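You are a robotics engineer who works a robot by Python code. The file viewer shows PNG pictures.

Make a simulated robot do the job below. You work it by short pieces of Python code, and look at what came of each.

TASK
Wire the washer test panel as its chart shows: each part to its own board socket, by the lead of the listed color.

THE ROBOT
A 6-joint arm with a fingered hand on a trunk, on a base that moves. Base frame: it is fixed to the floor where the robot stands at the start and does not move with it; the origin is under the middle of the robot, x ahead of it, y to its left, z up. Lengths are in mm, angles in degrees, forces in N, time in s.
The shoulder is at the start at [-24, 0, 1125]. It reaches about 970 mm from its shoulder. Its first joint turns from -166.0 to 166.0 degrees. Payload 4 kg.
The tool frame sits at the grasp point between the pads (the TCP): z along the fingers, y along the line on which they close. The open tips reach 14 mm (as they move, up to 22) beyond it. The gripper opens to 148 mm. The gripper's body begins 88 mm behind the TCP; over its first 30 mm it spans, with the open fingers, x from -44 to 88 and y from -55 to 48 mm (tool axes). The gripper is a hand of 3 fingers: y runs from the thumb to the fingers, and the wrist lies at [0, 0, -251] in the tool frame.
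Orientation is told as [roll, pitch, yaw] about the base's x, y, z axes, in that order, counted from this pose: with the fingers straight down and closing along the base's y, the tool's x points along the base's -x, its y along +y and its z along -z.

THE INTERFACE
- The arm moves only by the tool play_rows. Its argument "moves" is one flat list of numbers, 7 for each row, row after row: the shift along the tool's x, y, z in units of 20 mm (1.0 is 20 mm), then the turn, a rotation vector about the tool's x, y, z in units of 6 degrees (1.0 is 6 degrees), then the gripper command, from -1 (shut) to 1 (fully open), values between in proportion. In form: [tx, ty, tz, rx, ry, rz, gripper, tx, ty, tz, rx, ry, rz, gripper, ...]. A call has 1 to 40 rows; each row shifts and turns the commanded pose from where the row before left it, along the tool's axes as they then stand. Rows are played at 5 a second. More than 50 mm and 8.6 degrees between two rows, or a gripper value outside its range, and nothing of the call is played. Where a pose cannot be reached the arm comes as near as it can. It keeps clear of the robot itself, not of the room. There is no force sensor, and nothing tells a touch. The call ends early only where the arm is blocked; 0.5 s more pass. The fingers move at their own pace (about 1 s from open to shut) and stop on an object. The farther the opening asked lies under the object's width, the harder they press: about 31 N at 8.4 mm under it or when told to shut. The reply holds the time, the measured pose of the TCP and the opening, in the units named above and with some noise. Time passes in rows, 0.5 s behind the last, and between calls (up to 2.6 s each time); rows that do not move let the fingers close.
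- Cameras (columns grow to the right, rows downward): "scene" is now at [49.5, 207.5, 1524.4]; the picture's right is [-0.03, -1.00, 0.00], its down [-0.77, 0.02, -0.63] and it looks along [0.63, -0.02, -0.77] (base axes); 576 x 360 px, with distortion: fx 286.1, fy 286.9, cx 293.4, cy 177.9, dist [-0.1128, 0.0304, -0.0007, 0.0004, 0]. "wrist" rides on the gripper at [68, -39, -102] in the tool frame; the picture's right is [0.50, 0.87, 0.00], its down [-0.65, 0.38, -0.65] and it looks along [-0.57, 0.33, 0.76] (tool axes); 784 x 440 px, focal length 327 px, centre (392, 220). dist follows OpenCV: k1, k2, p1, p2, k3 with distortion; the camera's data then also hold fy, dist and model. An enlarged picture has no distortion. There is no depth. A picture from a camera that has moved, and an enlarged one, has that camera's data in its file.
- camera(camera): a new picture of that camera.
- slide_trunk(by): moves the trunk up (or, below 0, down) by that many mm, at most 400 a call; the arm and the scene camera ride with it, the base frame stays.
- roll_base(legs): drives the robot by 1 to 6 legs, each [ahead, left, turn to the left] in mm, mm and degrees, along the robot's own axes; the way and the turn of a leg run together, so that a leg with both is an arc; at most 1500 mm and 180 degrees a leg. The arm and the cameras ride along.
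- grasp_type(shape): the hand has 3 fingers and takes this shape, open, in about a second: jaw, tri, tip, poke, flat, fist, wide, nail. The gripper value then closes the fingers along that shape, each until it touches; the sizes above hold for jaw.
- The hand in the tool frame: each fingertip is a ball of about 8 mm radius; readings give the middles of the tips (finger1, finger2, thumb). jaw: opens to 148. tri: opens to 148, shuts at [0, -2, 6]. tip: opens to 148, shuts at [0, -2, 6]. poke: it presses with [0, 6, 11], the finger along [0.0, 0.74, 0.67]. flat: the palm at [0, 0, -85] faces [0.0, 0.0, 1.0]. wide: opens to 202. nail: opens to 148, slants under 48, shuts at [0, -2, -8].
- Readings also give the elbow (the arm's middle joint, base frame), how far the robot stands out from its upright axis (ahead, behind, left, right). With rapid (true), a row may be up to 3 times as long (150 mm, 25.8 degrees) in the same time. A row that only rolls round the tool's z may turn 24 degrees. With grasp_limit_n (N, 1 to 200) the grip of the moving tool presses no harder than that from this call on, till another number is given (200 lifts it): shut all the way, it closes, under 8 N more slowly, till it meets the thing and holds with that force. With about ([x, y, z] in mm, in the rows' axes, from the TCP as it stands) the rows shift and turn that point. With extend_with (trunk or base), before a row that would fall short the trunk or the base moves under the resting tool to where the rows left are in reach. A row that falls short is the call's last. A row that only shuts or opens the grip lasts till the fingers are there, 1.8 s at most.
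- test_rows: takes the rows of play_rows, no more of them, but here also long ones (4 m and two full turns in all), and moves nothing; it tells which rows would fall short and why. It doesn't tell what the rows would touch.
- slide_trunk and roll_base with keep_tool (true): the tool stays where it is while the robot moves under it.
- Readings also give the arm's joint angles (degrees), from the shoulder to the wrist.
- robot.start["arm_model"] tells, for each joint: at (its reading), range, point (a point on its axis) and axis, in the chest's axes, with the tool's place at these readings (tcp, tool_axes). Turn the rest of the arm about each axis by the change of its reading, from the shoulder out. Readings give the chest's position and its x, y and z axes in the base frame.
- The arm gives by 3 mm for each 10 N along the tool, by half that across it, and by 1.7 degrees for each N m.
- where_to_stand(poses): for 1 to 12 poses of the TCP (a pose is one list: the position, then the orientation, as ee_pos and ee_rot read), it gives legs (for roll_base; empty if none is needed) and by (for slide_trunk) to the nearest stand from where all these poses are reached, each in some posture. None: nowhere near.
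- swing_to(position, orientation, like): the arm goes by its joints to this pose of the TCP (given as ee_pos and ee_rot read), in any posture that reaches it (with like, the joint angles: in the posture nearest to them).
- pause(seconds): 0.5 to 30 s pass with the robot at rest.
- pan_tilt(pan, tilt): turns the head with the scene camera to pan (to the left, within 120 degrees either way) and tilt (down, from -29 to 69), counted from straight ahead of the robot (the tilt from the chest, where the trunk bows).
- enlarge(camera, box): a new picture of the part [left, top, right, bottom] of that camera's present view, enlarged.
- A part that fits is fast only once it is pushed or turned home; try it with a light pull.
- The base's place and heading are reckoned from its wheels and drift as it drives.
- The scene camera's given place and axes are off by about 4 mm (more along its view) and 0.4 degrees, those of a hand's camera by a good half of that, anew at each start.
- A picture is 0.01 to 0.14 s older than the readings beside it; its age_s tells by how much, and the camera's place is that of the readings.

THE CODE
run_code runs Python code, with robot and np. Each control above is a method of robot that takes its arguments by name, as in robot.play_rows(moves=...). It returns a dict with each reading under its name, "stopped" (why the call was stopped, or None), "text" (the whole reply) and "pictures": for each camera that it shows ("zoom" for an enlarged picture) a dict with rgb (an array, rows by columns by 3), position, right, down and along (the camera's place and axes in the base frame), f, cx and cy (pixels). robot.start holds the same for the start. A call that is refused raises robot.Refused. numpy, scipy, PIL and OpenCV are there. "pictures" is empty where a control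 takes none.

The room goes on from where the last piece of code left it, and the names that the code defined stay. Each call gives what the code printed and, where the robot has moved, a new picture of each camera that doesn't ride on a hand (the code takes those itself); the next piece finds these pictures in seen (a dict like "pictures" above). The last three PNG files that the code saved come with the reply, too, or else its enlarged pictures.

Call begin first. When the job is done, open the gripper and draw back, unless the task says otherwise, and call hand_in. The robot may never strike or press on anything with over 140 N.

Request:
begin()

```text
The code runs in /workdir/runs/start0.
time_s: 0.0
ee_pos: [297.6, 174.6, 1240.5]
ee_rot: [0.0, 0.0, 0.0]
gripper_width: 147.8
shape: jaw
fingertips: [[71.4, 40.4, 6.8], [-70.4, 41.3, 6.0], [-0.4, -81.4, 5.7]]
joint angles: [-32.7, -9.4, 0.0, 100.8, -4.2, 82.2, -56.9]
elbow: [5.1, -13.1, 1500.7]
trunk travel left (down, up): [-275.0, 42.0]
robot x, y, heading: [-0.3, 1.5, -0.2]
stands out: [381.0, 278.0, 337.0, 260.0]
chest position: [-54.4, -0.2, 1129.7]
chest axes: [[0.9912, 0.0, -0.1322], [0.0, 1.0, 0.0], [0.1322, 0.0, 0.9912]]
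head pan, tilt: [-1.8, 50.6]
at 0 s; pictures: scene
```

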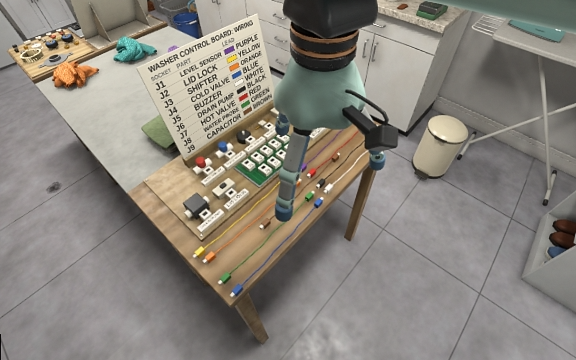

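```python
import json
from PIL import Image
print({k:v for k,v in robot.start.items() if k not in ('pictures',)})
def save(r,name,key=None):
    p=r['pictures']
    k=key or list(p.keys())[0]
    Image.fromarray(p[k]['rgb']).save(name+'.png')
    return p[k]
r=robot.enlarge(camera='scene',box=[130,0,310,170]); p=save(r,'a'); print({k:v for k,v in p.items() if k!='rgb'},p['rgb'].shape)
r=robot.enlarge(camera='scene',box=[140,100,400,310]); save(r,'b')
r=robot.camera(camera='wrist'); p=save(r,'c');print({k:v for k,v in p.items() if k!='rgb'})
```

```text
{'stopped': None, 'text': 'time_s: 0.0\nee_pos: [297.6, 174.6, 1240.5]\nee_rot: [0.0, 0.0, 0.0]\ngripper_width: 147.8\nshape: jaw\nfingertips: [[71.4, 40.4, 6.8], [-70.4, 41.3, 6.0], [-0.4, -81.4, 5.7]]\njoint angles: [-32.7, -9.4, 0.0, 100.8, -4.2, 82.2, -56.9]\nelbow: [5.1, -13.1, 1500.7]\ntrunk travel left (down, up): [-275.0, 42.0]\nrobot x, y, heading: [-0.3, 1.5, -0.2]\nstands out: [381.0, 278.0, 337.0, 260.0]\nchest position: [-54.4, -0.2, 1129.7]\nchest axes: [[0.9912, 0.0, -0.1322], [0.0, 1.0, 0.0], [0.1322, 0.0, 0.9912]]\nhead pan, tilt: [-1.8, 50.6]', 'time_s': 0.0, 'ee_pos': [297.6, 174.6, 1240.5], 'ee_rot': [0.0, 0.0, 0.0], 'gripper_width': 147.8, 'shape': 'jaw', 'fingertips': [[71.4, 40.4, 6.8], [-70.4, 41.3, 6.0], [-0.4, -81.4, 5.7]], 'joint angles': [-32.7, -9.4, 0.0, 100.8, -4.2, 82.2, -56.9], 'elbow': [5.1, -13.1, 1500.7], 'trunk travel left (down, up)': [-275.0, 42.0], 'robot x, y, heading': [-0.3, 1.5, -0.2], 'stands out': [381.0, 278.0, 337.0, 260.0], 'chest position': [-54.4, -0.2, 1129.7], 'chest axes': [[0.9912, 0.0, -0.1322], [0.0, 1.0, 0.0], [0.1322, 0.0, 0.9912]], 'head pan, tilt': [-1.8, 50.6], 'arm_model': {'at': [-32.73, -9.44, 0.0, 100.79, -4.17, 82.25, -56.94], 'range': [[-164.0, 164.0], [-84.0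, 118.0], [0.0, 0.0], [2.0, 147.0], [-164.0, 164.0], [-115.0, 115.0], [-172.0, 172.0]], 'point': [[30.0, 0.0, -167.5], [30.0, 0.0, 0.0], [14.5, -10.0, 110.8], [9.9, -12.9, 375.6], [103.6, 47.3, 411.0], [301.3, 174.4, 405.4], [310.6, 174.4, 336.1]], 'axis': [[0.0, 0.0, -1.0], [-0.5407, 0.8412, 0.0], [0.0, 0.0, 0.0], [-0.5407, 0.8412, 0.0], [0.841, 0.5405, -0.0235], [-0.5407, 0.8381, -0.0726], [0.1328, -0.0002, -0.9911]], 'slides': [False, False, False, False, False, False, False], 'tcp': [334.6, 174.3, 157.0], 'tool_axes': [[-0.9911, 0.0, -0.1328], [0.0001, 1.0, -0.0002], [0.1328, -0.0002, -0.9911]]}}
{'position': array([  49.5,  207.5, 1524.4]), 'right': array([-0.0315, -0.9995,  0.    ]), 'down': array([-0.7725,  0.0244, -0.6345]), 'along': array([ 0.6342, -0.02  , -0.7729]), 'f': 559.8, 'cx': 443.3, 'cy': 373.7, 'age_s': 0.035} (358, 576, 3)
{'position': array([ 229.5,  134.2, 1341.9]), 'right': array([-0.5011,  0.8654, -0.0018]), 'down': array([0.6537, 0.3798, 0.6546]), 'along': array([ 0.5671,  0.3269, -0.7559]), 'f': 326.7, 'cx': 392.0, 'cy': 220.0, 'age_s': 0.04}
at 0 s; pictures: a.png, b.png, c.png
```

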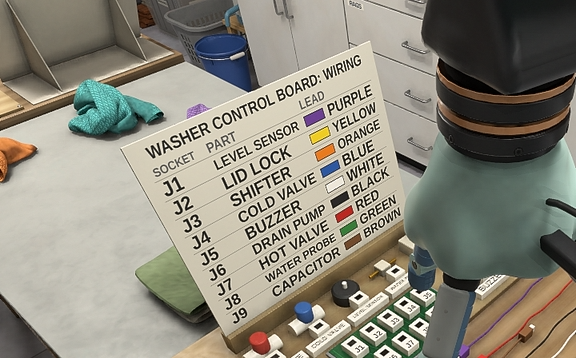

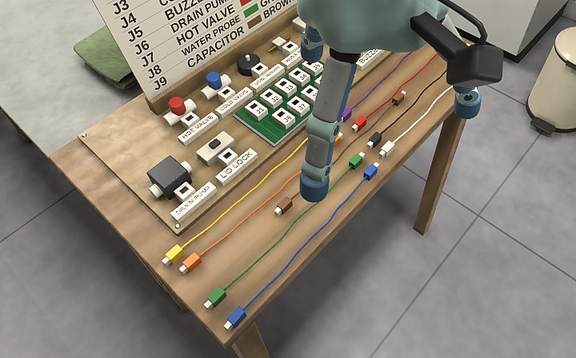

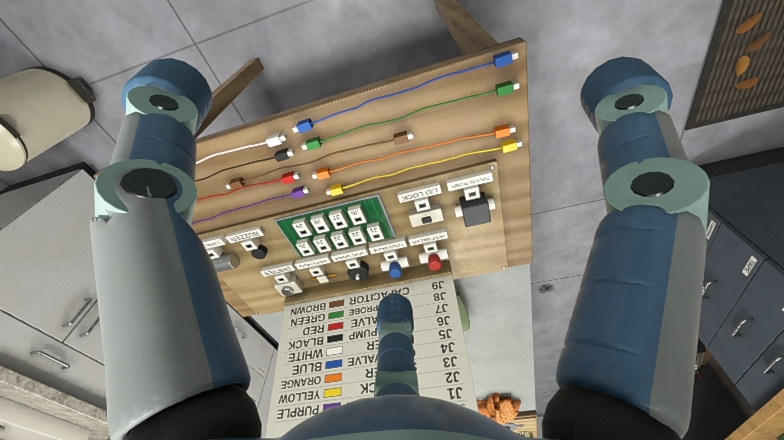

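```python
import time, cv2
from scipy.spatial.transform import Rotation as Rot
R0=np.diag([-1.,1,-1])
def rotm(e): return Rot.from_euler('xyz',e,degrees=True).as_matrix()@R0
def eul(R): return Rot.from_matrix(R@R0).as_euler('xyz',degrees=True)
def ray(p,u,v):
    if 'dist' in p and p.get('dist') is not None and np.any(p['dist']):
        K=np.array([[p['f'],0,p['cx']],[0,p.get('fy',p['f']),p['cy']],[0,0,1]])
        x,y=cv2.undistortPoints(np.array([[[u,v]]],float),K,np.array(p['dist'],float))[0,0]
    else: x=(u-p['cx'])/p['f']; y=(v-p['cy'])/p['f']
    d=p['right']*x+p['down']*y+p['along']; return np.array(p['position'],float),d/np.linalg.norm(d)
def onz(p,u,v,z):
    o,d=ray(p,u,v); return o+d*(z-o[2])/d[2]
def proj(p,X):
    d=np.array(X,float)-p['position']; z=d@p['along']; x=d@p['right']/z; y=d@p['down']/z
    if 'dist' in p and p.get('dist') is not None:
        k1,k2,p1,p2,k3=p['dist']; r2=x*x+y*y; k=1+k1*r2+k2*r2*r2+k3*r2**3
        x,y=x*k+2*p1*x*y+p2*(r2+2*x*x), y*k+p1*(r2+2*y*y)+2*p2*x*y
    return np.stack([p['cx']+p['f']*x,p['cy']+p.get('fy',p['f'])*y],-1)
def tri(obs):
    A=np.zeros((3,3));b=np.zeros(3); rs=[]
    for p,u,v in obs:
        o,d=ray(p,u,v); M=np.eye(3)-np.outer(d,d); A+=M; b+=M@o; rs.append((o,M))
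    X=np.linalg.solve(A,b); return X,[round(float(np.linalg.norm(M@(X-o))),1) for o,M in rs]
np.set_printoptions(precision=2,suppress=True,linewidth=160)
W0=p
S0=robot.start['pictures']['scene']; print({k:v for k,v in S0.items() if k!='rgb'})
for nm,a,b in [('blueL',(237,290),(504,59)),('greenL',(225,277),(505,89)),('yellowL',(199,251),(511,147)),('blueR',(320,202),(304,126)),('redknob',(200,160),(434,262)),('corner',(235,311),(524,39)),('motor',(196,201),(475,212))]:
    print(nm,tri([(S0,*a),(W0,*b)]))
r=robot.enlarge(camera='wrist',box=[190,150,400,310]); save(r,'a')
r=robot.enlarge(camera='wrist',box=[350,30,560,290]); save(r,'b')
```

```text
{'position': array([  49.5,  207.5, 1524.4]), 'right': array([-0.03, -1.  ,  0.  ]), 'down': array([-0.77,  0.02, -0.63]), 'along': array([ 0.63, -0.02, -0.77]), 'f': 286.1, 'cx': 293.4, 'cy': 177.9, 'fy': 286.9, 'dist': array([-0.11,  0.03, -0.  ,  0.  ,  0.  ]), 'model': 'radial', 'age_s': 0.035}
blueL (array([263.05, 330.12, 860.47]), [1.4, 1.4])
greenL (array([293.58, 360.5 , 860.19]), [2.7, 2.7])
yellowL (array([358.85, 432.5 , 863.55]), [3.6, 3.6])
blueR (array([449.09, 128.32, 940.11]), [1.0, 1.0])
redknob (array([642.64, 473.17, 883.4 ]), [9.8, 9.8])
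corner (array([227.19, 340.9 , 835.02]), [5.3, 5.3])
motor (array([483.29, 451.63, 895.67]), [8.7, 8.7])
at 0 s; pictures: a.png, b.png
```

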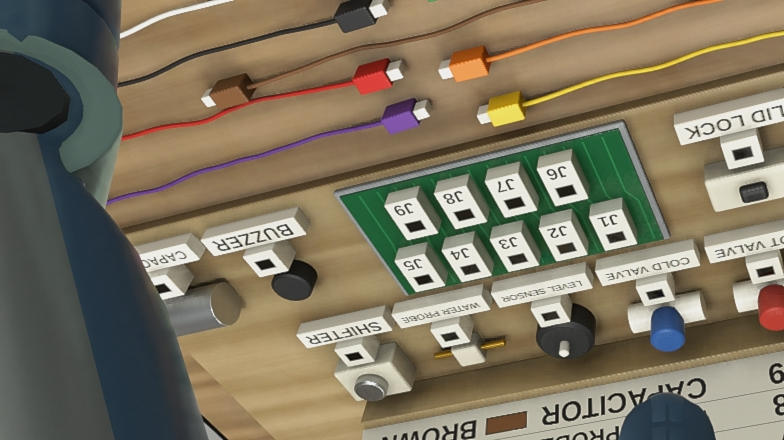

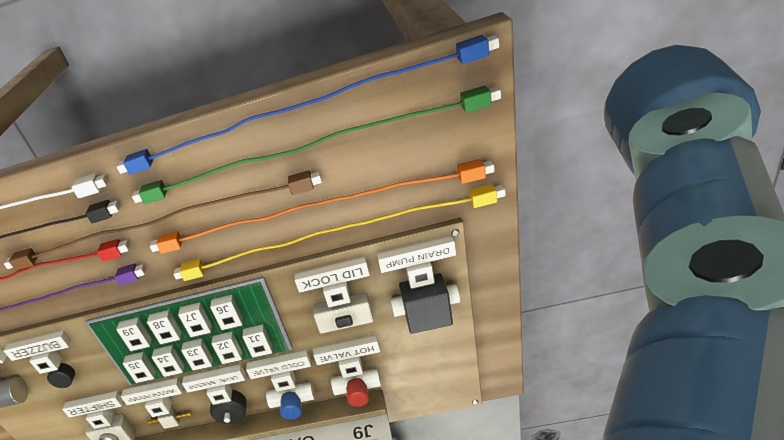

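```python
def grip(g,n=1,**k):
    return robot.play_rows(moves=[0,0,0,0,0,0,g]*n,**k)
for sh in ['jaw','tri','tip','nail']:
    r=robot.grasp_type(shape=sh)
    for g in [0,-0.4,-0.6,-0.7,-0.8,-0.9,-1]:
        r=grip(g)
        print(sh,g,r['gripper_width'],r['fingertips'])
print(r['text'])
r=robot.camera(camera='wrist'); save(r,'c')
```

```text
jaw 0 71.3 [[37.8, 21.6, 6.2], [-37.8, 21.9, 6.2], [-0.4, -45.4, 5.7]]
jaw -0.4 41.2 [[20.9, 11.6, 4.3], [-20.7, 11.8, 3.9], [0.3, -27.1, 5.1]]
jaw -0.6 28.2 [[21.0, 11.0, 5.7], [-19.5, 10.4, 5.5], [-0.7, -22.6, 5.8]]
jaw -0.7 19.9 [[11.7, 6.9, 4.0], [-12.5, 6.6, 3.7], [0.5, -16.0, 4.8]]
jaw -0.8 13.2 [[10.7, 7.2, 4.5], [-10.9, 7.3, 5.4], [-0.3, -14.4, 5.6]]
jaw -0.9 9.8 [[5.9, 3.4, 2.4], [-5.8, 3.1, 2.1], [-0.4, -6.6, 3.5]]
jaw -1 0.2 [[6.6, 3.2, 5.9], [-6.2, 3.6, 5.3], [-0.2, -5.7, 6.1]]
tri 0 74.2 [[39.3, 22.0, 6.6], [-39.5, 21.8, 6.3], [0.4, -44.8, 4.9]]
tri -0.4 42.5 [[24.0, 13.8, 5.3], [-24.1, 14.0, 5.4], [0.3, -28.1, 6.0]]
tri -0.6 28.0 [[17.6, 9.8, 4.5], [-17.1, 9.2, 5.3], [-0.5, -20.8, 4.8]]
tri -0.7 21.2 [[14.9, 8.5, 5.4], [-14.7, 8.2, 5.4], [-0.6, -18.3, 5.7]]
tri -0.8 15.4 [[7.7, 3.4, 3.4], [-8.3, 3.6, 3.0], [-0.3, -12.0, 3.8]]
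tri -0.9 7.8 [[6.4, 2.5, 2.4], [-6.2, 2.6, 3.0], [0.1, -8.4, 3.8]]
tri -1 0.0 [[5.8, 3.6, 4.9], [-5.2, 2.7, 4.8], [0.4, -6.3, 5.3]]
tip 0 70.3 [[37.2, 21.7, 6.0], [-36.9, 22.2, 6.4], [0.1, -43.4, 5.3]]
tip -0.4 44.2 [[23.5, 13.9, 5.2], [-24.0, 14.6, 4.6], [0.4, -30.4, 6.8]]
tip -0.6 27.9 [[19.1, 11.4, 6.1], [-18.8, 10.7, 6.2], [-0.7, -22.3, 5.9]]
tip -0.7 22.3 [[14.0, 7.5, 4.4], [-14.0, 8.3, 5.2], [-0.9, -18.3, 5.1]]
tip -0.8 13.4 [[10.0, 6.2, 3.9], [-10.3, 6.2, 3.8], [-0.2, -12.5, 5.7]]
tip -0.9 8.7 [[5.3, 2.3, 2.6], [-6.2, 2.9, 2.1], [0.6, -8.1, 3.9]]
tip -1 0.3 [[4.5, 2.5, 6.4], [-5.4, 3.2, 6.6], [0.2, -6.0, 5.6]]
nail 0 71.2 [[36.0, 21.2, 6.1], [-35.8, 21.3, 5.5], [-0.2, -43.5, 4.7]]
nail -0.4 46.4 [[26.2, 14.8, -7.9], [-25.8, 14.7, -7.8], [0.2, -31.7, -7.2]]
nail -0.6 28.9 [[17.8, 10.0, -8.3], [-18.7, 9.7, -8.5], [-0.2, -22.8, -7.7]]
nail -0.7 20.8 [[16.0, 8.6, -8.8], [-15.5, 8.2, -7.8], [0.0, -17.9, -7.8]]
nail -0.8 13.0 [[11.1, 5.9, -9.1], [-10.9, 5.9, -8.7], [1.0, -13.7, -9.5]]
nail -0.9 7.5 [[5.8, 3.1, -12.0], [-5.7, 3.4, -10.8], [-0.3, -8.2, -11.2]]
nail -1 0.0 [[5.3, 3.2, -9.0], [-6.7, 3.0, -9.4], [0.2, -6.4, -9.7]]
time_s: 38.0
ee_pos: [297.7, 174.6, 1240.5]
ee_rot: [0.0, 0.0, 0.0]
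gripper_width: 0.0
shape: nail
fingertips: [[5.3, 3.2, -9.0], [-6.7, 3.0, -9.4], [0.2, -6.4, -9.7]]
joint angles: [-32.7, -9.4, 0.0, 100.8, -4.2, 82.2, -56.9]
elbow: [5.1, -13.1, 1500.7]
joints allow a turn about the tool's z of: [230.0, -110.0]
trunk travel left (down, up): [-275.0, 42.0]
robot x, y, heading: [-0.3, 1.5, -0.2]
stands out: [356.0, 278.0, 337.0, 260.0]
chest position: [-54.4, -0.2, 1129.7]
chest axes: [[0.9912, 0.0, -0.1322], [0.0, 1.0, 0.0], [0.1322, 0.0, 0.9912]]
head pan, tilt: [-1.8, 50.6]
at 38 s; pictures: scene, c.png
```

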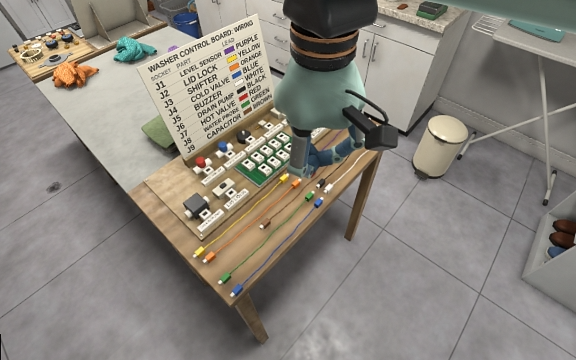

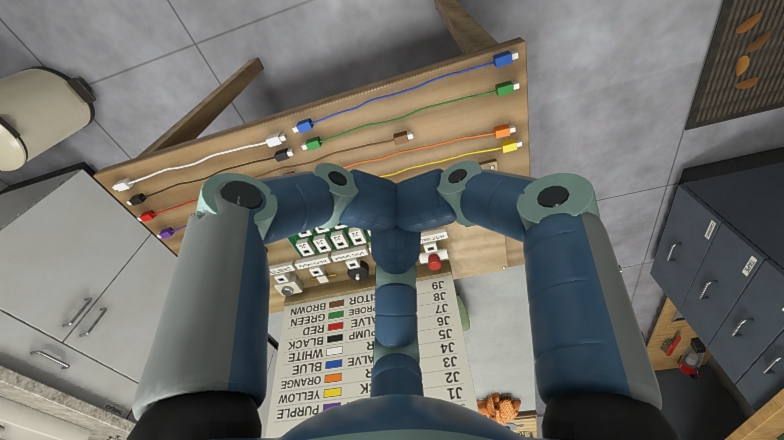

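```python
W1=r['pictures']['wrist']
for z in (850,860):
  print(z)
  for nm,uv in [('FL',(524,39)),('FR',(93,174)),('BL',(532,265)),('panelFL',(496,160)),('panelBL',(507,270)),('J1',(377,236)),('J5',(304,246)),('blueL',(504,59)),('blueR',(304,126)),('whiteR',(122,184))]:
    print(nm,onz(W1,*uv,z))
  for nm,uv in [('FL',(235,311)),('FR',(385,150)),('BL',(127,196))]:
    print('S',nm,onz(S0,*uv,z))
r=robot.grasp_type(shape='jaw'); r=grip(-0.8)
r=robot.enlarge(camera='scene',box=[250,90,400,200]); save(r,'a')
r=robot.camera(camera='wrist'); save(r,'c')
```

```text
850
FL [230.59 339.16 850.  ]
FR [ 772.11 -167.09  850.  ]
BL [556.01 687.87 850.  ]
panelFL [390.83 433.15 850.  ]
panelBL [597.3  651.16 850.  ]
J1 [652.32 342.11 850.  ]
J5 [756.92 221.04 850.  ]
blueL [262.85 333.23 850.  ]
blueR [497.4  126.23 850.  ]
whiteR [ 770.59 -121.7   850.  ]
S FL [219.59 334.06 850.  ]
S FR [ 713.92 -121.2   850.  ]
S BL [548.15 692.72 850.  ]
860
FL [230.56 334.99 860.  ]
FR [ 761.07 -160.96  860.  ]
BL [549.37 676.61 860.  ]
panelFL [387.55 427.08 860.  ]
panelBL [589.82 640.65 860.  ]
J1 [643.73 337.89 860.  ]
J5 [746.19 219.28 860.  ]
blueL [262.17 329.19 860.  ]
blueR [491.95 126.39 860.  ]
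whiteR [ 759.59 -116.49  860.  ]
S FL [217.07 332.18 860.  ]
S FR [ 704.07 -116.33  860.  ]
S BL [540.75 685.52 860.  ]
at 42 s; pictures: scene, a.png, c.png
```

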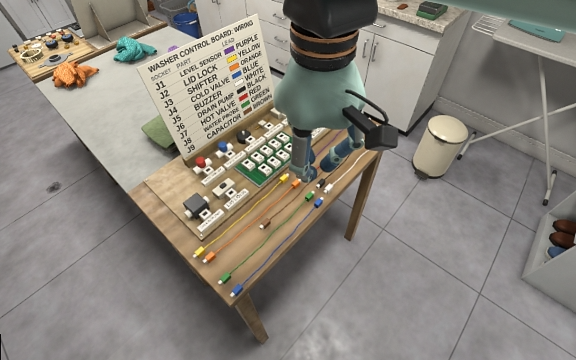

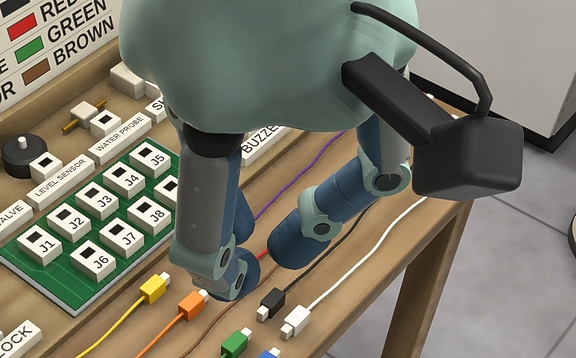

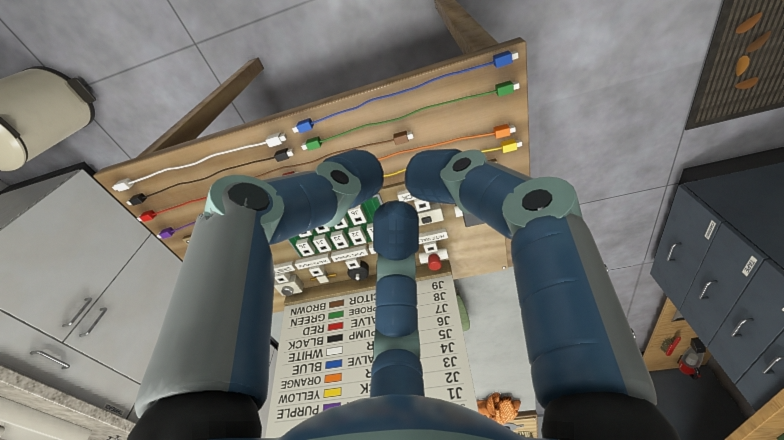

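```python
r=robot.pan_tilt(pan=-95,tilt=62); save(r,'a')
r=robot.pan_tilt(pan=95,tilt=62); save(r,'b')
r=robot.pan_tilt(pan=-25,tilt=62)
print(r['text'])
```

```text
Traceback (most recent call last):
  File "code5", line 2, in <module>
    r=robot.pan_tilt(pan=-95,tilt=62); save(r,'a')
                                       ~~~~^^^^^^^
  File "code1", line 7, in save
    k=key or list(p.keys())[0]
             ~~~~~~~~~~~~~~^^^
IndexError: list index out of range
at 44 s; pictures: scene
```

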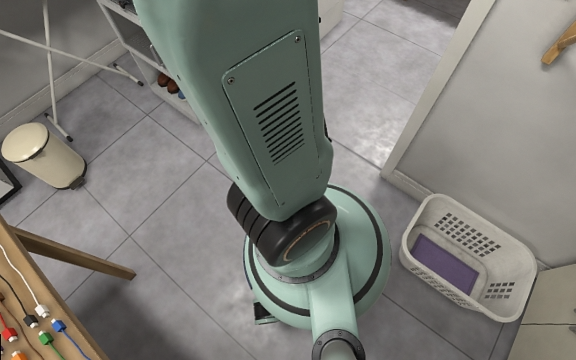

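```python
p=seen['scene']
for nm,uv,z in [('basket',(415,265),0),('basket rim',(400,255),280),('basket rim2',(428,196),280),('wall',(383,177),0),('leg',(133,275),0),('bin',(80,185),0),('shelf',(190,120),0),('base',(258,320),150)]:
    print(nm,onz(p,*uv,z))
r=robot.pan_tilt(pan=-25,tilt=62)
```

```text
basket [-697.51  -79.52    0.  ]
basket rim [-518.76  -87.5   280.  ]
basket rim2 [-727.98 -350.35  280.  ]
wall [-643.03 -612.04    0.  ]
leg [ 791.11 -149.03    0.  ]
bin [1234.38 -717.33    0.  ]
shelf [  563.39 -1158.82     0.  ]
base [118.89 110.81 150.  ]
at 46 s; pictures: scene
```

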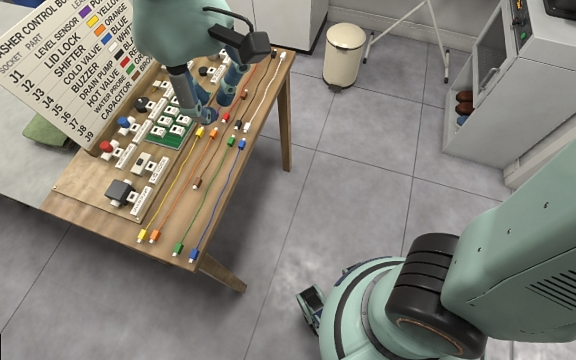

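```python
r=robot.roll_base(legs=[[150,-270,0],[0,0,47]])
print(r['text'])
r=robot.pan_tilt(pan=-15,tilt=52)
```

```text
time_s: 50.7
ee_pos: [226.5, 68.9, 1240.2]
ee_rot: [-0.1, -0.1, 47.1]
gripper_width: 15.1
shape: jaw
fingertips: [[13.1, 6.8, 5.8], [-13.4, 7.3, 6.4], [-0.4, -15.0, 5.8]]
joint angles: [-32.8, -9.4, 0.0, 100.8, -4.2, 82.3, -56.9]
elbow: [162.6, -273.2, 1502.3]
trunk travel left (down, up): [-275.0, 42.0]
robot x, y, heading: [147.6, -271.0, 47.0]
stands out: [353.0, 278.0, 350.0, 260.0]
chest position: [112.1, -307.7, 1129.1]
chest axes: [[0.6753, 0.7256, -0.1321], [-0.732, 0.6813, 0.0001], [0.0901, 0.0966, 0.9912]]
head pan, tilt: [-25.1, 62.1]
at 52 s; pictures: scene
```

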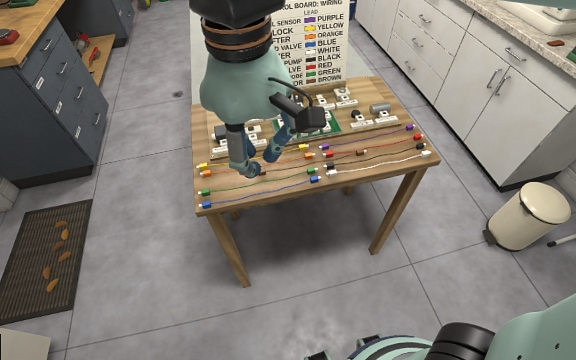

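```python
HT=47.0; RT=Rot.from_euler('z',HT,degrees=True).as_matrix(); OT=np.array([147.6,-271.0,0])
def toT(x): return RT.T@(np.array(x,float)-OT)
def toB(x): return RT@np.array(x,float)+OT
def picT(p):
    q=dict(p); q['position']=toT(p['position'])
    for k in ('right','down','along'): q[k]=RT.T@np.array(p[k])
    return q
class St: pass
S=St(); S.g=-0.8
def upd(r):
    S.r=r; S.p=toT(r['ee_pos']); S.R=RT.T@rotm(r['ee_rot']); S.q=r.get('joint angles'); S.w=r['gripper_width']; S.tips=np.array(r['fingertips'])
    if r.get('stopped'): print('STOPPED:',r['stopped'])
    return r
upd(r)
def st():
    print('p',S.p,'eul',eul(S.R),'w',S.w,'q',S.q,'t',S.r['time_s'])
def rows_to(p0,Ra,p1,Rb,g,step=30,rstep=6,nmin=1):
    rv=Rot.from_matrix(Ra.T@Rb).as_rotvec(degrees=True)
    n=int(max(nmin,np.ceil(np.linalg.norm(p1-p0)/step),np.ceil(np.linalg.norm(rv)/rstep)))
    rows=[];Rc=Ra.copy(); dR=Rot.from_rotvec(rv/n,degrees=True).as_matrix()
    for i in range(n):
        rows.append(list(Rc.T@(p1-p0)/n/20)+list(rv/n/6)+[g]); Rc=Rc@dR
    return rows
def play(rows,**k):
    for i in range(0,len(rows),40):
        r=upd(robot.play_rows(moves=[float(x) for row in rows[i:i+40] for x in row],**k))
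        if r.get('stopped'): return r
    return r
def goto(p=None,R=None,g=None,step=30,rstep=6,fix=0,**k):
    p=S.p.copy() if p is None else np.array(p,float); R=S.R.copy() if R is None else R
    if g is not None: S.g=g
    r=play(rows_to(S.p,S.R,p,R,S.g,step,rstep),**k)
    for i in range(fix):
        if r.get('stopped'): break
        if np.linalg.norm(p-S.p)<0.3 and Rot.from_matrix(S.R.T@R).magnitude()<0.003: break
        r=play(rows_to(S.p,S.R,p,R,S.g,step,rstep),**k)
    e=np.linalg.norm(p-S.p); ea=np.degrees(Rot.from_matrix(S.R.T@R).magnitude())
    if e>2 or ea>1: print('off by',p-S.p,round(ea,2))
    return r
def test(p,R,p0=None,Ra=None):
    rows=rows_to(S.p,S.R,np.array(p,float),R,S.g,48,8)
    return robot.test_rows(moves=[float(x) for row in rows for x in row])['text']
def cam(c='wrist',name=None,box=None):
    r=robot.camera(camera=c) if box is None else robot.enlarge(camera=c,box=[int(b) for b in box])
    p=picT(list(r['pictures'].values())[0]); p['tp']=S.p.copy(); p['tR']=S.R.copy(); p['tips']=S.tips.copy()
    if name: Image.fromarray(p['rgb']).save(name+'.png')
    return p
Rt0=rotm([0,0,0]); 
CAMR=np.stack([Rt0.T@W0['right'],Rt0.T@W0['down'],Rt0.T@W0['along']],1); CAMP=Rt0.T@(W0['position']-np.array(robot.start['ee_pos']))
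print(CAMR,CAMP)
def campose(pos,along,right):
    a=np.array(along,float);a/=np.linalg.norm(a); rr=np.array(right,float); rr-=a*(a@rr); rr/=np.linalg.norm(rr)
    C=np.stack([rr,np.cross(a,rr),a],1); R=C@CAMR.T; R=Rot.from_matrix(R).as_matrix()
    return np.array(pos,float)-R@CAMP,R
# arm model
AM=robot.start['arm_model']
def fk(q,chest=None):
    R=np.eye(3);t=np.zeros(3)
    for i in range(7):
        a=np.array(AM['axis'][i]); 
        if not a.any(): continue
        Ri=Rot.from_rotvec(a/np.linalg.norm(a)*np.radians(q[i]-AM['at'][i])).as_matrix(); c=np.array(AM['point'][i])
        t=t+R@(c-Ri@c); R=R@Ri
    p=R@np.array(AM['tcp'])+t; Rr=R@np.array(AM['tool_axes']).T
    C=np.array(S.r['chest axes']).T; cp=np.array(S.r['chest position'])
    return toT(C@p+cp),RT.T@C@Rr
st(); print(fk(S.q))
for rt in ([0,1,0],[0,-1,0],[1,0,0],[-1,0,0]):
    p_,R_=campose([620,0,1230],[0,0,-1],rt); print(rt,p_,eul(R_)); print(test(p_,R_))
```

```text
[[ 0.5  -0.65 -0.57]
 [ 0.87  0.38  0.33]
 [ 0.   -0.65  0.76]] [  68.1  -40.4 -101.4]
p [ 302.61  174.17 1240.2 ] eul [0. 0. 0.] w 15.1 q [-32.7, -9.4, 0.0, 100.8, -4.2, 82.2, -56.9] t 51.8
(array([ 301.7 ,  175.58, 1240.16]), array([[-1.,  0.,  0.],
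       [ 0.,  1., -0.],
       [-0., -0., -1.]]))
[0, 1, 0] [ 613.48    1.01 1101.52] [-23.38  34.55 -37.47]
would fall short: row 6, 7, 8 (row 6: joint 5 at its end (1 is at the shoulder); short by 25.0 mm and 4.0 degrees; no clear posture reaches the last pose from here; it does with the base 200.0 mm ahead and 0.0 to the left; with extend_with the robot looks for a place from which the rows are in reach)
fingertips at the last pose, as now bent (base frame): [[549.0, 181.0, 1103.0], [570.0, 185.0, 1088.0], [568.0, 164.0, 1103.0]]
[0, -1, 0] [ 626.52   -1.01 1101.52] [-23.38  34.55 142.53]
would fall short: row 16, 17, 18, 19 (row 16: joint 6 at its end (1 is at the shoulder); short by 11.0 mm and 4.0 degrees; another posture of the arm reaches the last pose; with extend_with the robot looks for a place from which the rows are in reach)
fingertips at the last pose, as now bent (base frame): [[591.0, 186.0, 1103.0], [570.0, 181.0, 1088.0], [572.0, 203.0, 1103.0]]
[1, 0, 0] [ 621.01    6.52 1101.52] [ -23.38   34.55 -127.47]
every row is in reach
fingertips at the last pose, as now bent (base frame): [[567.0, 204.0, 1103.0], [572.0, 184.0, 1088.0], [550.0, 186.0, 1103.0]]
[-1, 0, 0] [ 618.99   -6.52 1101.52] [-23.38  34.55  52.53]
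every row is in reach
fingertips at the last pose, as now bent (base frame): [[573.0, 162.0, 1103.0], [569.0, 183.0, 1088.0], [590.0, 181.0, 1103.0]]
at 52 s; pictures: scene
```

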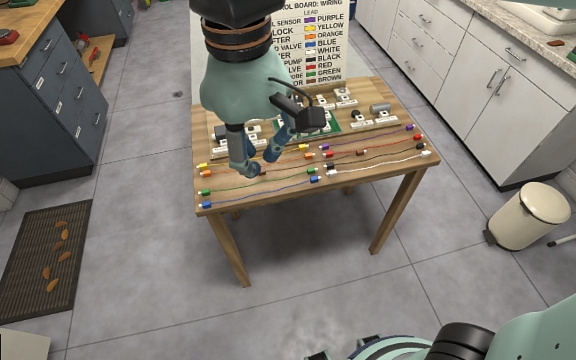

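```python
r=robot.roll_base(legs=[[130,0,0]]); print(r['text'])
OT=np.array([147.6,-271.0,0])+RT@np.array([130.,0,0])
upd(r); st()
r=upd(robot.grasp_type(shape='jaw')); S.g=1
W=cam('wrist','c')
```

```text
time_s: 53.4
ee_pos: [315.2, 166.6, 1240.2]
ee_rot: [0.0, 0.0, 47.0]
gripper_width: 15.1
shape: jaw
fingertips: [[13.1, 6.8, 5.8], [-13.4, 7.3, 6.4], [-0.4, -15.0, 5.8]]
joint angles: [-32.7, -9.4, 0.0, 100.8, -4.2, 82.2, -56.9]
elbow: [251.8, -175.2, 1500.4]
trunk travel left (down, up): [-275.0, 42.0]
robot x, y, heading: [241.2, -173.4, 47.1]
stands out: [354.0, 277.0, 350.0, 260.0]
chest position: [203.3, -210.3, 1130.2]
chest axes: [[0.6754, 0.7254, -0.1329], [-0.7319, 0.6814, 0.0], [0.0905, 0.0972, 0.9911]]
head pan, tilt: [-14.9, 52.1]
p [ 304.34  175.87 1240.2 ] eul [0. 0. 0.] w 15.1 q [-32.7, -9.4, 0.0, 100.8, -4.2, 82.2, -56.9] t 53.4
at 55 s; pictures: scene, c.png
```

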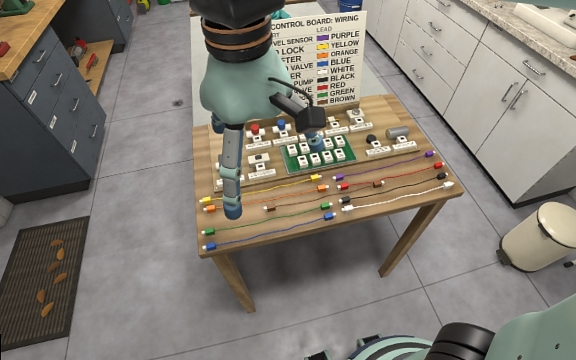

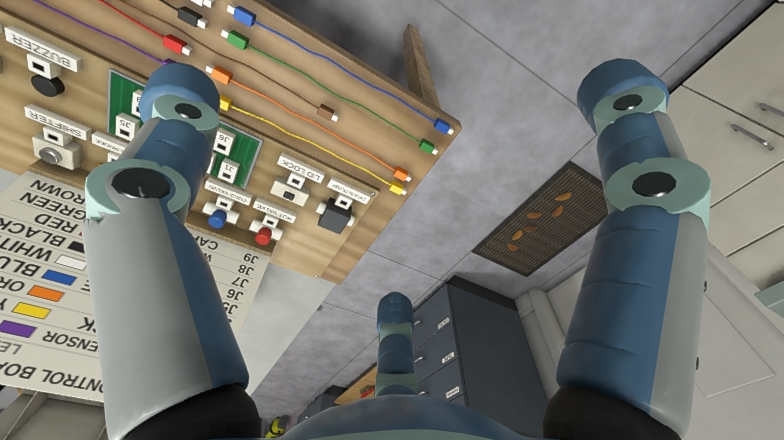

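```python
SC=picT(seen['scene']); S0T=picT(S0)
print('chart TR',tri([(SC,367,11),(S0T,258.5,14)]))
print('chart BR',tri([(SC,360,104),(S0T,277,112)]))
print('table FL',tri([(SC,200,255),(S0T,235,311)]))
print('blueL',tri([(SC,210,246),(S0T,237,290),(W,442,126)]))
print('blueR',tri([(SC,329,216),(S0T,320,202),(W,244,16)]))
print('red knob',tri([(SC,255,127),(S0T,200,160),(W,262,238)]))
p_,R_=campose([520,0,1230],[0,0,-1],[0,-1,0]); print(p_,eul(R_))
Rmid=rotm([0,0,-110])
rows=rows_to(S.p,S.R,np.array([400,60,1200.]),Rmid,1,48,8)+rows_to(np.array([400,60,1200.]),Rmid,p_,R_,1,48,8)
print(len(rows)); print(robot.test_rows(moves=[float(x) for row in rows for x in row])['text'])
```

```text
chart TR (array([ 881.63, -262.13, 1171.56]), [1.8, 1.8])
chart BR (array([ 817.41, -261.61,  836.6 ]), [25.0, 25.0])
table FL (array([374.66, 353.32, 841.67]), [11.7, 11.7])
blueL (array([397.48, 321.45, 845.07]), [5.0, 3.0, 2.7])
blueR (array([394.33,   8.92, 870.2 ]), [5.5, 1.2, 4.5])
red knob (array([768.96, 135.74, 876.04]), [7.8, 1.8, 9.1])
[ 526.52   -1.01 1101.52] [-23.38  34.55 142.53]
28
every row is in reach
fingertips at the last pose, as now bent (base frame): [[672.0, 185.0, 1125.0], [557.0, 166.0, 1044.0], [568.0, 282.0, 1124.0]]
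at 55 s; pictures: scene
```

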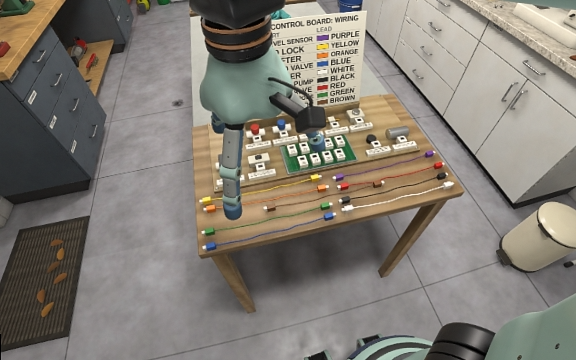

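```python
play(rows); goto(p_,R_,fix=1); st()
A1=cam('wrist','a')
RS=R_.copy()
goto(p_+[110,0,-60],RS,fix=1); A2=cam('wrist','b'); st()
print(S.r['text'])
```

```text
p [ 526.68    0.35 1100.2 ] eul [-23.2  34.6 142.7] w 146.6 q [0.1, 1.4, 0.0, 122.1, -1.1, 8.0, 121.0] t 61.7
p [ 636.75   -0.38 1041.  ] eul [-23.6  34.4 142.5] w 146.6 q [0.2, 20.7, 0.0, 104.5, 2.9, 6.3, 117.2] t 63.8
time_s: 63.8
ee_pos: [670.8, 289.5, 1041.0]
ee_rot: [-23.6, 34.4, -170.5]
gripper_width: 146.6
shape: jaw
fingertips: [[71.3, 41.3, 6.1], [-71.1, 41.7, 6.2], [0.2, -81.6, 6.6]]
joint angles: [0.2, 20.7, 0.0, 104.5, 2.9, 6.3, 117.2]
elbow: [364.3, -37.1, 1437.9]
joints allow a turn about the tool's z of: [60.0, -300.0]
trunk travel left (down, up): [-275.0, 42.0]
robot x, y, heading: [241.5, -173.0, 47.1]
stands out: [678.0, 278.0, 350.0, 260.0]
chest position: [203.1, -210.5, 1130.1]
chest axes: [[0.6754, 0.7255, -0.1322], [-0.7319, 0.6814, 0.0], [0.09, 0.0967, 0.9912]]
head pan, tilt: [-14.9, 52.1]
at 64 s; pictures: scene, a.png, b.png
```

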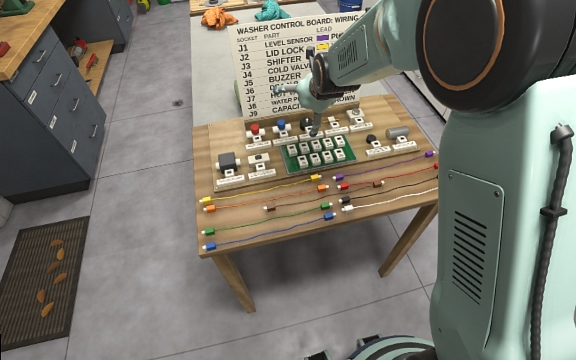

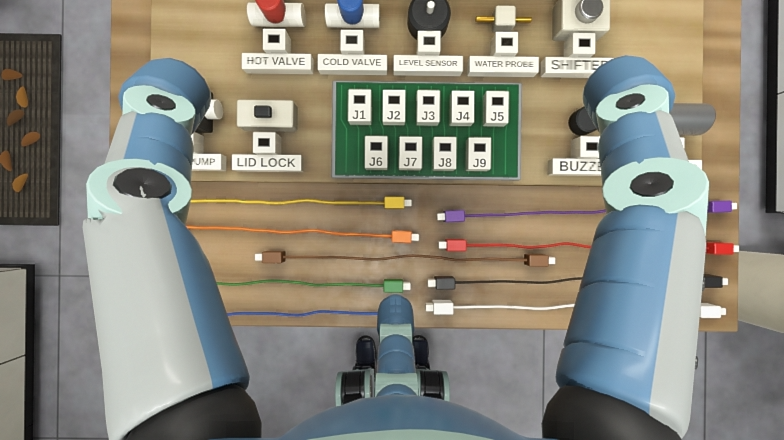

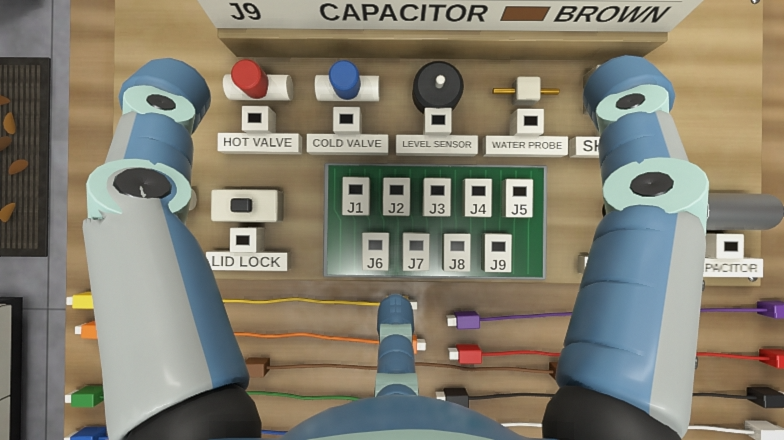

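```python
B1=cam('wrist','a',[310,150,560,290])
B1b=cam('wrist','b',[350,280,520,376])
print(B1['f'],B1['cx'],B1['cy'],B1['rgb'].shape,B1['along'],A2['along'])
goto([500,-40,1010],RS,fix=1); st()
B2=cam('wrist','c',[250,130,490,265])
```

```text
1024.4 257.2 220.0 (440, 784, 3) [ 0.  0. -1.] [ 0.  0. -1.]
off by [-82.48 -25.52 -19.6 ] 0.83
p [ 582.48  -14.48 1029.6 ] eul [-22.7  34.6 142.3] w 146.6 q [1.7, 15.5, 0.0, 115.6, 28.2, 0.8, 90.9] t 65.4
at 65 s; pictures: scene, a.png, b.png, c.png
```

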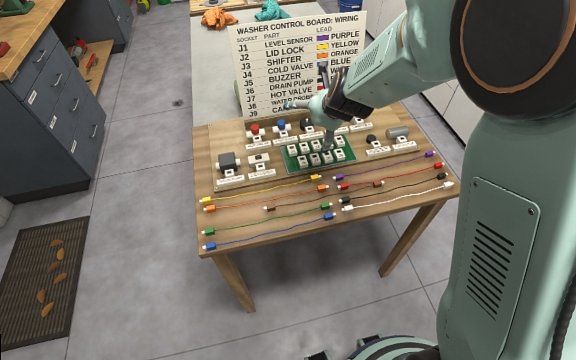

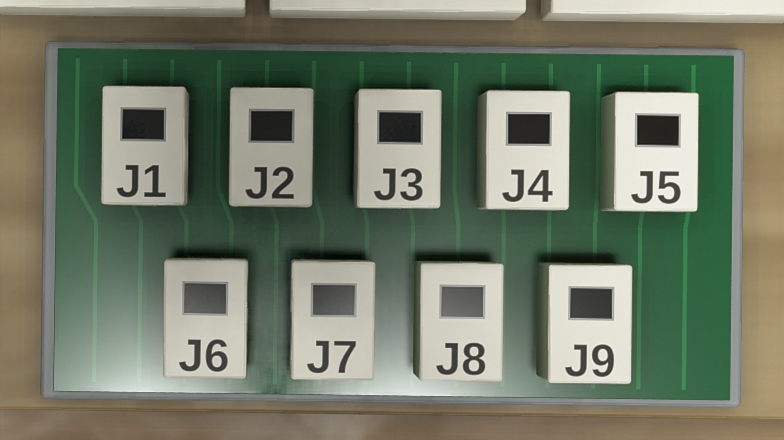

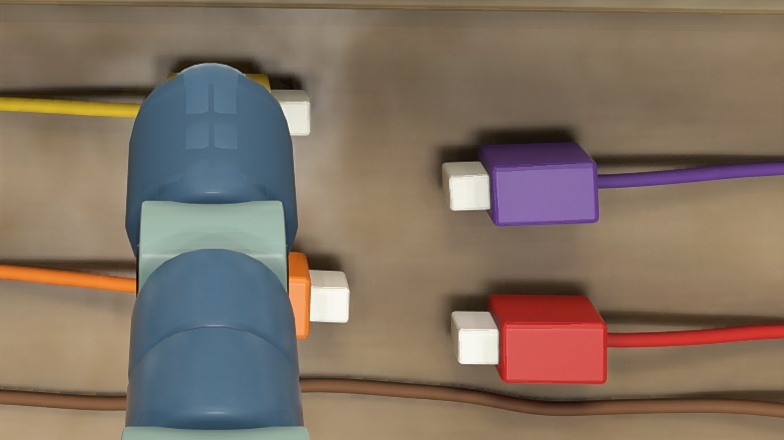

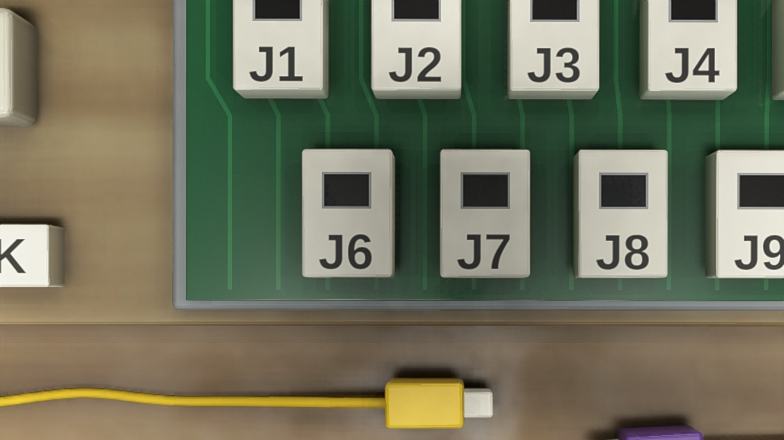

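```python
print(S.r['text'][:400])
for nm,a,b,c in [('J6',(376,146),(205,297.5),(346.5,190)),('J7',(411,146),(333.5,299.5),(484.5,190.5)),('J8',(445,146.5),(462.5,301),(623.5,190.5))]:
    print(nm,tri([(A1,*a),(B1,*b),(B2,*c)]))
z=878
for nm,uv in [('hole',[(182,281),(228,281),(228,315),(182,315)]),('blk',[(164,258),(247,259),(247,378),(164,378)])]:
    print(nm,[onz(B1,*u,z) for u in uv])
print('purple',tri([(A1,454,216),(A2,468,321),(B1b,547,194)]))
print('red',tri([(A1,456,245),(A2,470,355),(B1b,555,354)]))
print('table FR',[onz(A1,737,331,z) for z in (850,860)])
print('board corner',tri([(A1,333,177),(B1,42,397),(B2,174,308)]))
for u in [(497,166),(598,165),(598,222),(497,225),(481,146),(578,142),(443,162),(489,162),(450,209),(490,209)]:
    print(u,onz(B1b,*u,868))
```

```text
time_s: 65.4
ee_pos: [644.1, 240.2, 1029.6]
ee_rot: [-22.7, 34.6, -170.7]
gripper_width: 146.6
shape: jaw
fingertips: [[71.3, 41.3, 6.1], [-71.1, 41.7, 6.2], [0.2, -81.6, 6.6]]
joint angles: [1.7, 15.5, 0.0, 115.6, 28.2, 0.8, 90.9]
elbow: [350.7, -59.8, 1452.1]
out of reach, approached as far as the arm can: row 1 (row 1: the arm can't take that pose from this posture; short by 17.0 mm and 0.0 deg
J6 (array([605.2 ,  17.63, 847.94]), [0.4, 0.4, 0.8])
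J7 (array([604.58, -22.7 , 850.36]), [0.1, 0.4, 0.5])
J8 (array([604.06, -62.65, 850.33]), [0.6, 0.3, 0.8])
hole [array([611.8 ,  22.75, 878.  ]), array([611.79,   9.65, 878.  ]), array([602.12,   9.66, 878.  ]), array([602.13,  22.76, 878.  ])]
blk [array([618.36,  27.87, 878.  ]), array([618.05,   4.23, 878.  ]), array([584.19,   4.27, 878.  ]), array([584.2,  27.9, 878. ])]
purple (array([523.67, -77.19, 830.13]), [0.8, 0.7, 1.0])
red (array([488.26, -79.1 , 830.8 ]), [0.4, 1.1, 1.1])
table FR [array([ 389.1 , -402.31,  850.  ]), array([ 392.54, -391.67,  860.  ])]
board corner (array([571.26,  71.58, 832.89]), [0.8, 0.8, 0.4])
(497, 166) [540.4  -59.29 868.  ]
(598, 165) [540.6  -79.58 868.  ]
(598, 222) [529.15 -79.56 868.  ]
(497, 225) [528.54 -59.27 868.  ]
(481, 146) [544.42 -56.08 868.  ]
(578, 142) [545.22 -75.57 868.  ]
(443, 162) [541.2  -48.44 868.  ]
(489, 162) [541.2  -57.68 868.  ]
(450, 209) [531.75 -49.83 868.  ]
(490, 209) [531.76 -57.87 868.  ]
at 65 s; pictures: none, as the robot has not moved
```

```python
from scipy.optimize import least_squares
JI=[0,1,3,4,5,6]
AX=[np.array(AM['axis'][i])/np.linalg.norm(AM['axis'][i]) for i in JI]; PT=[np.array(AM['point'][i]) for i in JI]; AT=np.array([AM['at'][i] for i in JI]); RG=np.array([AM['range'][i] for i in JI])
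TA=Rot.from_matrix(np.array(AM['tool_axes']).T).as_matrix(); TP=np.array(AM['tcp'])
def rodr(a,t):
    K=np.array([[0,-a[2],a[1]],[a[2],0,-a[0]],[-a[1],a[0],0]]); return np.eye(3)+np.sin(t)*K+(1-np.cos(t))*K@K
def chest():
    return RT.T@Rot.from_matrix(np.array(S.r['chest axes']).T).as_matrix(),toT(S.r['chest position'])
def fk6(q,C,cp,jac=False):
    R=C.copy();t=cp.copy(); ax=[];pt=[]
    for i in range(6):
        ax.append(R@AX[i]); pt.append(R@PT[i]+t)
        Ri=rodr(AX[i],np.radians(q[i]-AT[i])); t=t+R@(PT[i]-Ri@PT[i]); R=R@Ri
    p=R@TP+t
    if jac: return p,R@TA,np.array([np.r_[np.cross(a,p-c),a*200] for a,c in zip(ax,pt)]).T,pt
    return p,R@TA
def ik(p,R,q0,shift=(0,0,0),it=60):
    C,cp=chest(); cp=cp+np.array(shift); q=np.array(q0,float)
    for k in range(it):
        p1,R1,J,_=fk6(q,C,cp,True); e=np.r_[p-p1,Rot.from_matrix(R@R1.T).as_rotvec()*200]
        if np.linalg.norm(e)<0.05: break
        dq=np.degrees(np.linalg.solve(J.T@J+25*np.eye(6),J.T@e)); dq*=min(1,25/np.abs(dq).max()); q=np.clip(q+dq,RG[:,0],RG[:,1])
    return q,np.linalg.norm(e)
def q6(): return np.array(S.q)[JI]
def Rplug(d,th,top=0):
    pass
def Rpick(yaw,al):
    # yaw: heading of the tongue; al: tilt of tool z from vertical toward it; thumb on top
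    f=np.array([np.cos(np.radians(yaw)),np.sin(np.radians(yaw)),0]); a=np.radians(al); up=np.array([0,0,1.])
    z=f*np.sin(a)-up*np.cos(a); y=-(f*np.cos(a)+up*np.sin(a)); return np.stack([np.cross(y,z),y,z],1)
def Rins(th): return Rpick(180,-th)
print(chest()); print(Rins(20))
socks={'hot':(730,135),'shift':(730,-210),'lev':(730,-40),'drain':(610,245),'cap':(605,-350),'J7':(604,-23)}
picks={'a':(540,330,90),'b':(400,330,90),'c':(540,0,-90),'d':(400,0,-90),'e':(520,-80,90),'f':(410,-70,90),'g':(520,-380,-90),'h':(410,-380,-90)}
for sh in [(0,0,0),(90,0,0),(90,0,-120)]:
    print('shift',sh)
    for k,(x,y) in socks.items():
        print(k,[ (lambda o:(np.round(o[0]).astype(int).tolist(),round(o[1])))(ik(np.array([x,y,875.]),Rins(th),[0,30,80,0,60,0],sh)) for th in (0,30)])
    for k,(x,y,yaw) in picks.items():
        o=[ik(np.array([x,y,838.]),Rpick(yaw,50),[0,30,100,j4,60,j6],sh) for j4 in (-50,50) for j6 in (-100,0,100)]
        print(k,sorted({tuple(np.round(a[0]).astype(int).tolist()) for a in o if a[1]<1}))
```

```text
(array([[ 0.99, -0.  ,  0.13],
       [ 0.  ,  1.  ,  0.  ],
       [-0.13, -0.  ,  0.99]]), array([ -48.04,    0.68, 1130.1 ]))
[[ 0.    0.94  0.34]
 [ 1.   -0.   -0.  ]
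 [-0.    0.34 -0.94]]
shift (0, 0, 0)
hot [([-10, 68, 30, -1, 74, 11], 36), ([-12, 53, 68, -19, 23, 28], 0)]
shift [([16, 68, 30, 2, 74, -16], 53), ([19, 56, 61, 24, 28, -37], 0)]
lev [([3, 68, 30, 0, 74, -3], 26), ([4, 51, 73, 7, 19, -10], 0)]
drain [([-21, 57, 55, -3, 61, 23], 0), ([-26, 43, 91, -55, 19, 74], 0)]
cap [([30, 69, 30, 4, 74, -30], 0), ([35, 50, 77, 47, 29, -72], 0)]
J7 [([2, 47, 73, 0, 52, -2], 0), ([3, 36, 105, 60, 2, -62], 0)]
a [(-13, 55, 83, -107, -49, -135), (-13, 55, 83, 73, 49, 45)]
b [(-18, 45, 114, 95, 45, 18)]
c [(-19, 57, 79, -53, 70, -36), (-19, 57, 79, 127, -70, 144)]
d [(-24, 46, 110, -57, 61, -16), (-24, 46, 110, 123, -61, 164)]
e [(26, 59, 75, -131, -75, -146), (26, 59, 75, 49, 75, 34)]
f [(31, 50, 101, -130, -67, -161), (31, 50, 101, 50, 67, 19)]
g [(19, 55, 85, -77, 46, -45), (19, 55, 85, 103, -46, 135)]
h [(23, 47, 108, -96, 42, -23)]
shift (90, 0, 0)
hot [([-12, 56, 56, -2, 61, 12], 0), ([-14, 42, 93, -46, 12, 57], 0)]
shift [([18, 60, 47, 3, 66, -19], 0), ([22, 45, 87, 47, 18, -63], 0)]
lev [([4, 53, 61, 1, 58, -4], 0), ([4, 40, 97, 25, 6, -28], 0)]
drain [([-25, 44, 83, -4, 47, 27], 0), ([-31, 36, 109, -85, 18, 110], 0)]
cap [([34, 51, 68, 5, 54, -36], 0), ([41, 42, 96, 65, 26, -97], 0)]
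J7 [([3, 36, 97, 1, 39, -3], 0), ([3, 29, 123, -12, -10, 9], 0)]
a [(-16, 48, 104, -93, -46, -152), (-16, 48, 104, 87, 46, 28)]
b [(-22, 42, 129, 111, 47, 1)]
c [(-22, 49, 100, -56, 64, -23), (-22, 49, 100, 124, -64, 157)]
d [(-29, 43, 125, -59, 56, -3)]
e [(31, 52, 96, -131, -69, -158), (31, 52, 96, 49, 69, 22)]
f [(37, 46, 116, -131, -61, -172), (37, 46, 116, 49, 61, 8)]
g [(22, 48, 104, -93, 43, -27)]
h [(28, 43, 124, -114, 44, -6)]
shift (90, 0, -120)
hot [([-12, 48, 51, -2, 73, 12], 0), ([-15, 30, 92, -23, 23, 33], 0)]
shift [([18, 53, 41, 2, 79, -19], 0), ([22, 33, 86, 29, 28, -44], 0)]
lev [([4, 45, 57, 1, 71, -4], 0), ([5, 28, 95, 8, 19, -11], 0)]
drain [([-25, 34, 79, -4, 60, 27], 0), ([-31, 22, 108, -49, 25, 72], 0)]
cap [([34, 42, 65, 5, 67, -36], 0), ([42, 30, 95, 46, 34, -76], 0)]
J7 [([3, 25, 94, 0, 53, -3], 0), ([4, 13, 122, 16, 8, -18], 0)]
a [(-16, 33, 107, -104, -47, -136), (-16, 33, 107, 76, 47, 44)]
b [(-23, 22, 133, -84, -43, -157), (-23, 22, 133, 96, 43, 23)]
c [(-22, 35, 104, -52, 71, -33), (-22, 35, 104, 128, -71, 147)]
d [(-30, 24, 129, -51, 65, -18), (-30, 24, 129, 129, -65, 163)]
e [(32, 37, 99, -134, -76, -150), (32, 37, 99, 46, 76, 30)]
f [(38, 28, 120, -136, -71, -161), (38, 28, 120, 44, 71, 19)]
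g [(23, 33, 108, -80, 43, -45), (23, 33, 108, 100, -43, 135)]
h [(29, 24, 128, -99, 39, -27), (29, 24, 128, 81, -39, 153)]
at 65 s; pictures: none, as the robot has not moved
```

```python
def swing(p,R,q0=None):
    q,e=ik(np.array(p,float),R,q6() if q0 is None else q0)
    like=[q[0],q[1],0,q[2],q[3],q[4],q[5]]
    r=upd(robot.swing_to(position=[float(v) for v in toB(p)],orientation=[float(v) for v in eul(RT@R)],like=[float(v) for v in like]))
    return r
swing([400,0,1200],Rins(0),[0,10,100,0,70,0]); st()
r=robot.roll_base(legs=[[85,0,0]]); print(r['text'][-420:]); upd(r); st()
r=upd(robot.slide_trunk(by=-140)); print(r['text']); st()
```

```text
p [ 400.77   -0.7  1198.9 ] eul [  0.1   0.  -90. ] w 146.6 q [0.2, -2.2, 0.0, 98.1, 0.0, 76.3, -0.2] t 67.6
.3, 6.1], [-71.1, 41.7, 6.2], [0.2, -81.6, 6.6]]
joint angles: [0.3, -2.1, 0.0, 98.0, 0.1, 76.5, -0.1]
elbow: [327.8, -74.3, 1492.9]
trunk travel left (down, up): [-275.0, 42.0]
robot x, y, heading: [295.7, -111.7, 47.1]
stands out: [448.0, 277.0, 350.0, 260.0]
chest position: [260.2, -149.2, 1130.0]
chest axes: [[0.6753, 0.7255, -0.1329], [-0.732, 0.6813, 0.0], [0.0905, 0.0972, 0.9911]]
head pan, tilt: [-14.9, 52.1]
p [ 485.24   -0.97 1200.1 ] eul [  0.    0.  -90.2] w 146.6 q [0.3, -2.1, 0.0, 98.0, 0.1, 76.5, -0.1] t 69.1
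time_s: 71.3
ee_pos: [567.4, 178.0, 1060.6]
ee_rot: [-0.1, 0.0, -43.2]
gripper_width: 146.6
shape: jaw
fingertips: [[71.3, 41.3, 6.1], [-71.1, 41.7, 6.2], [0.2, -81.6, 6.6]]
joint angles: [0.3, -4.1, 0.0, 95.5, 0.1, 77.1, -0.2]
elbow: [329.3, -70.8, 1353.3]
trunk travel left (down, up): [-135.0, 182.0]
robot x, y, heading: [295.9, -111.4, 47.1]
stands out: [448.0, 317.0, 350.0, 260.0]
chest position: [251.0, -158.7, 992.7]
chest axes: [[0.6673, 0.717, -0.2015], [-0.732, 0.6813, 0.0], [0.1373, 0.1475, 0.9795]]
head pan, tilt: [-14.9, 52.1]
p [ 484.68   -0.81 1060.6 ] eul [ -0.1   0.  -90.2] w 146.6 q [0.3, -4.1, 0.0, 95.5, 0.1, 77.1, -0.2] t 71.3
at 71 s; pictures: scene
```

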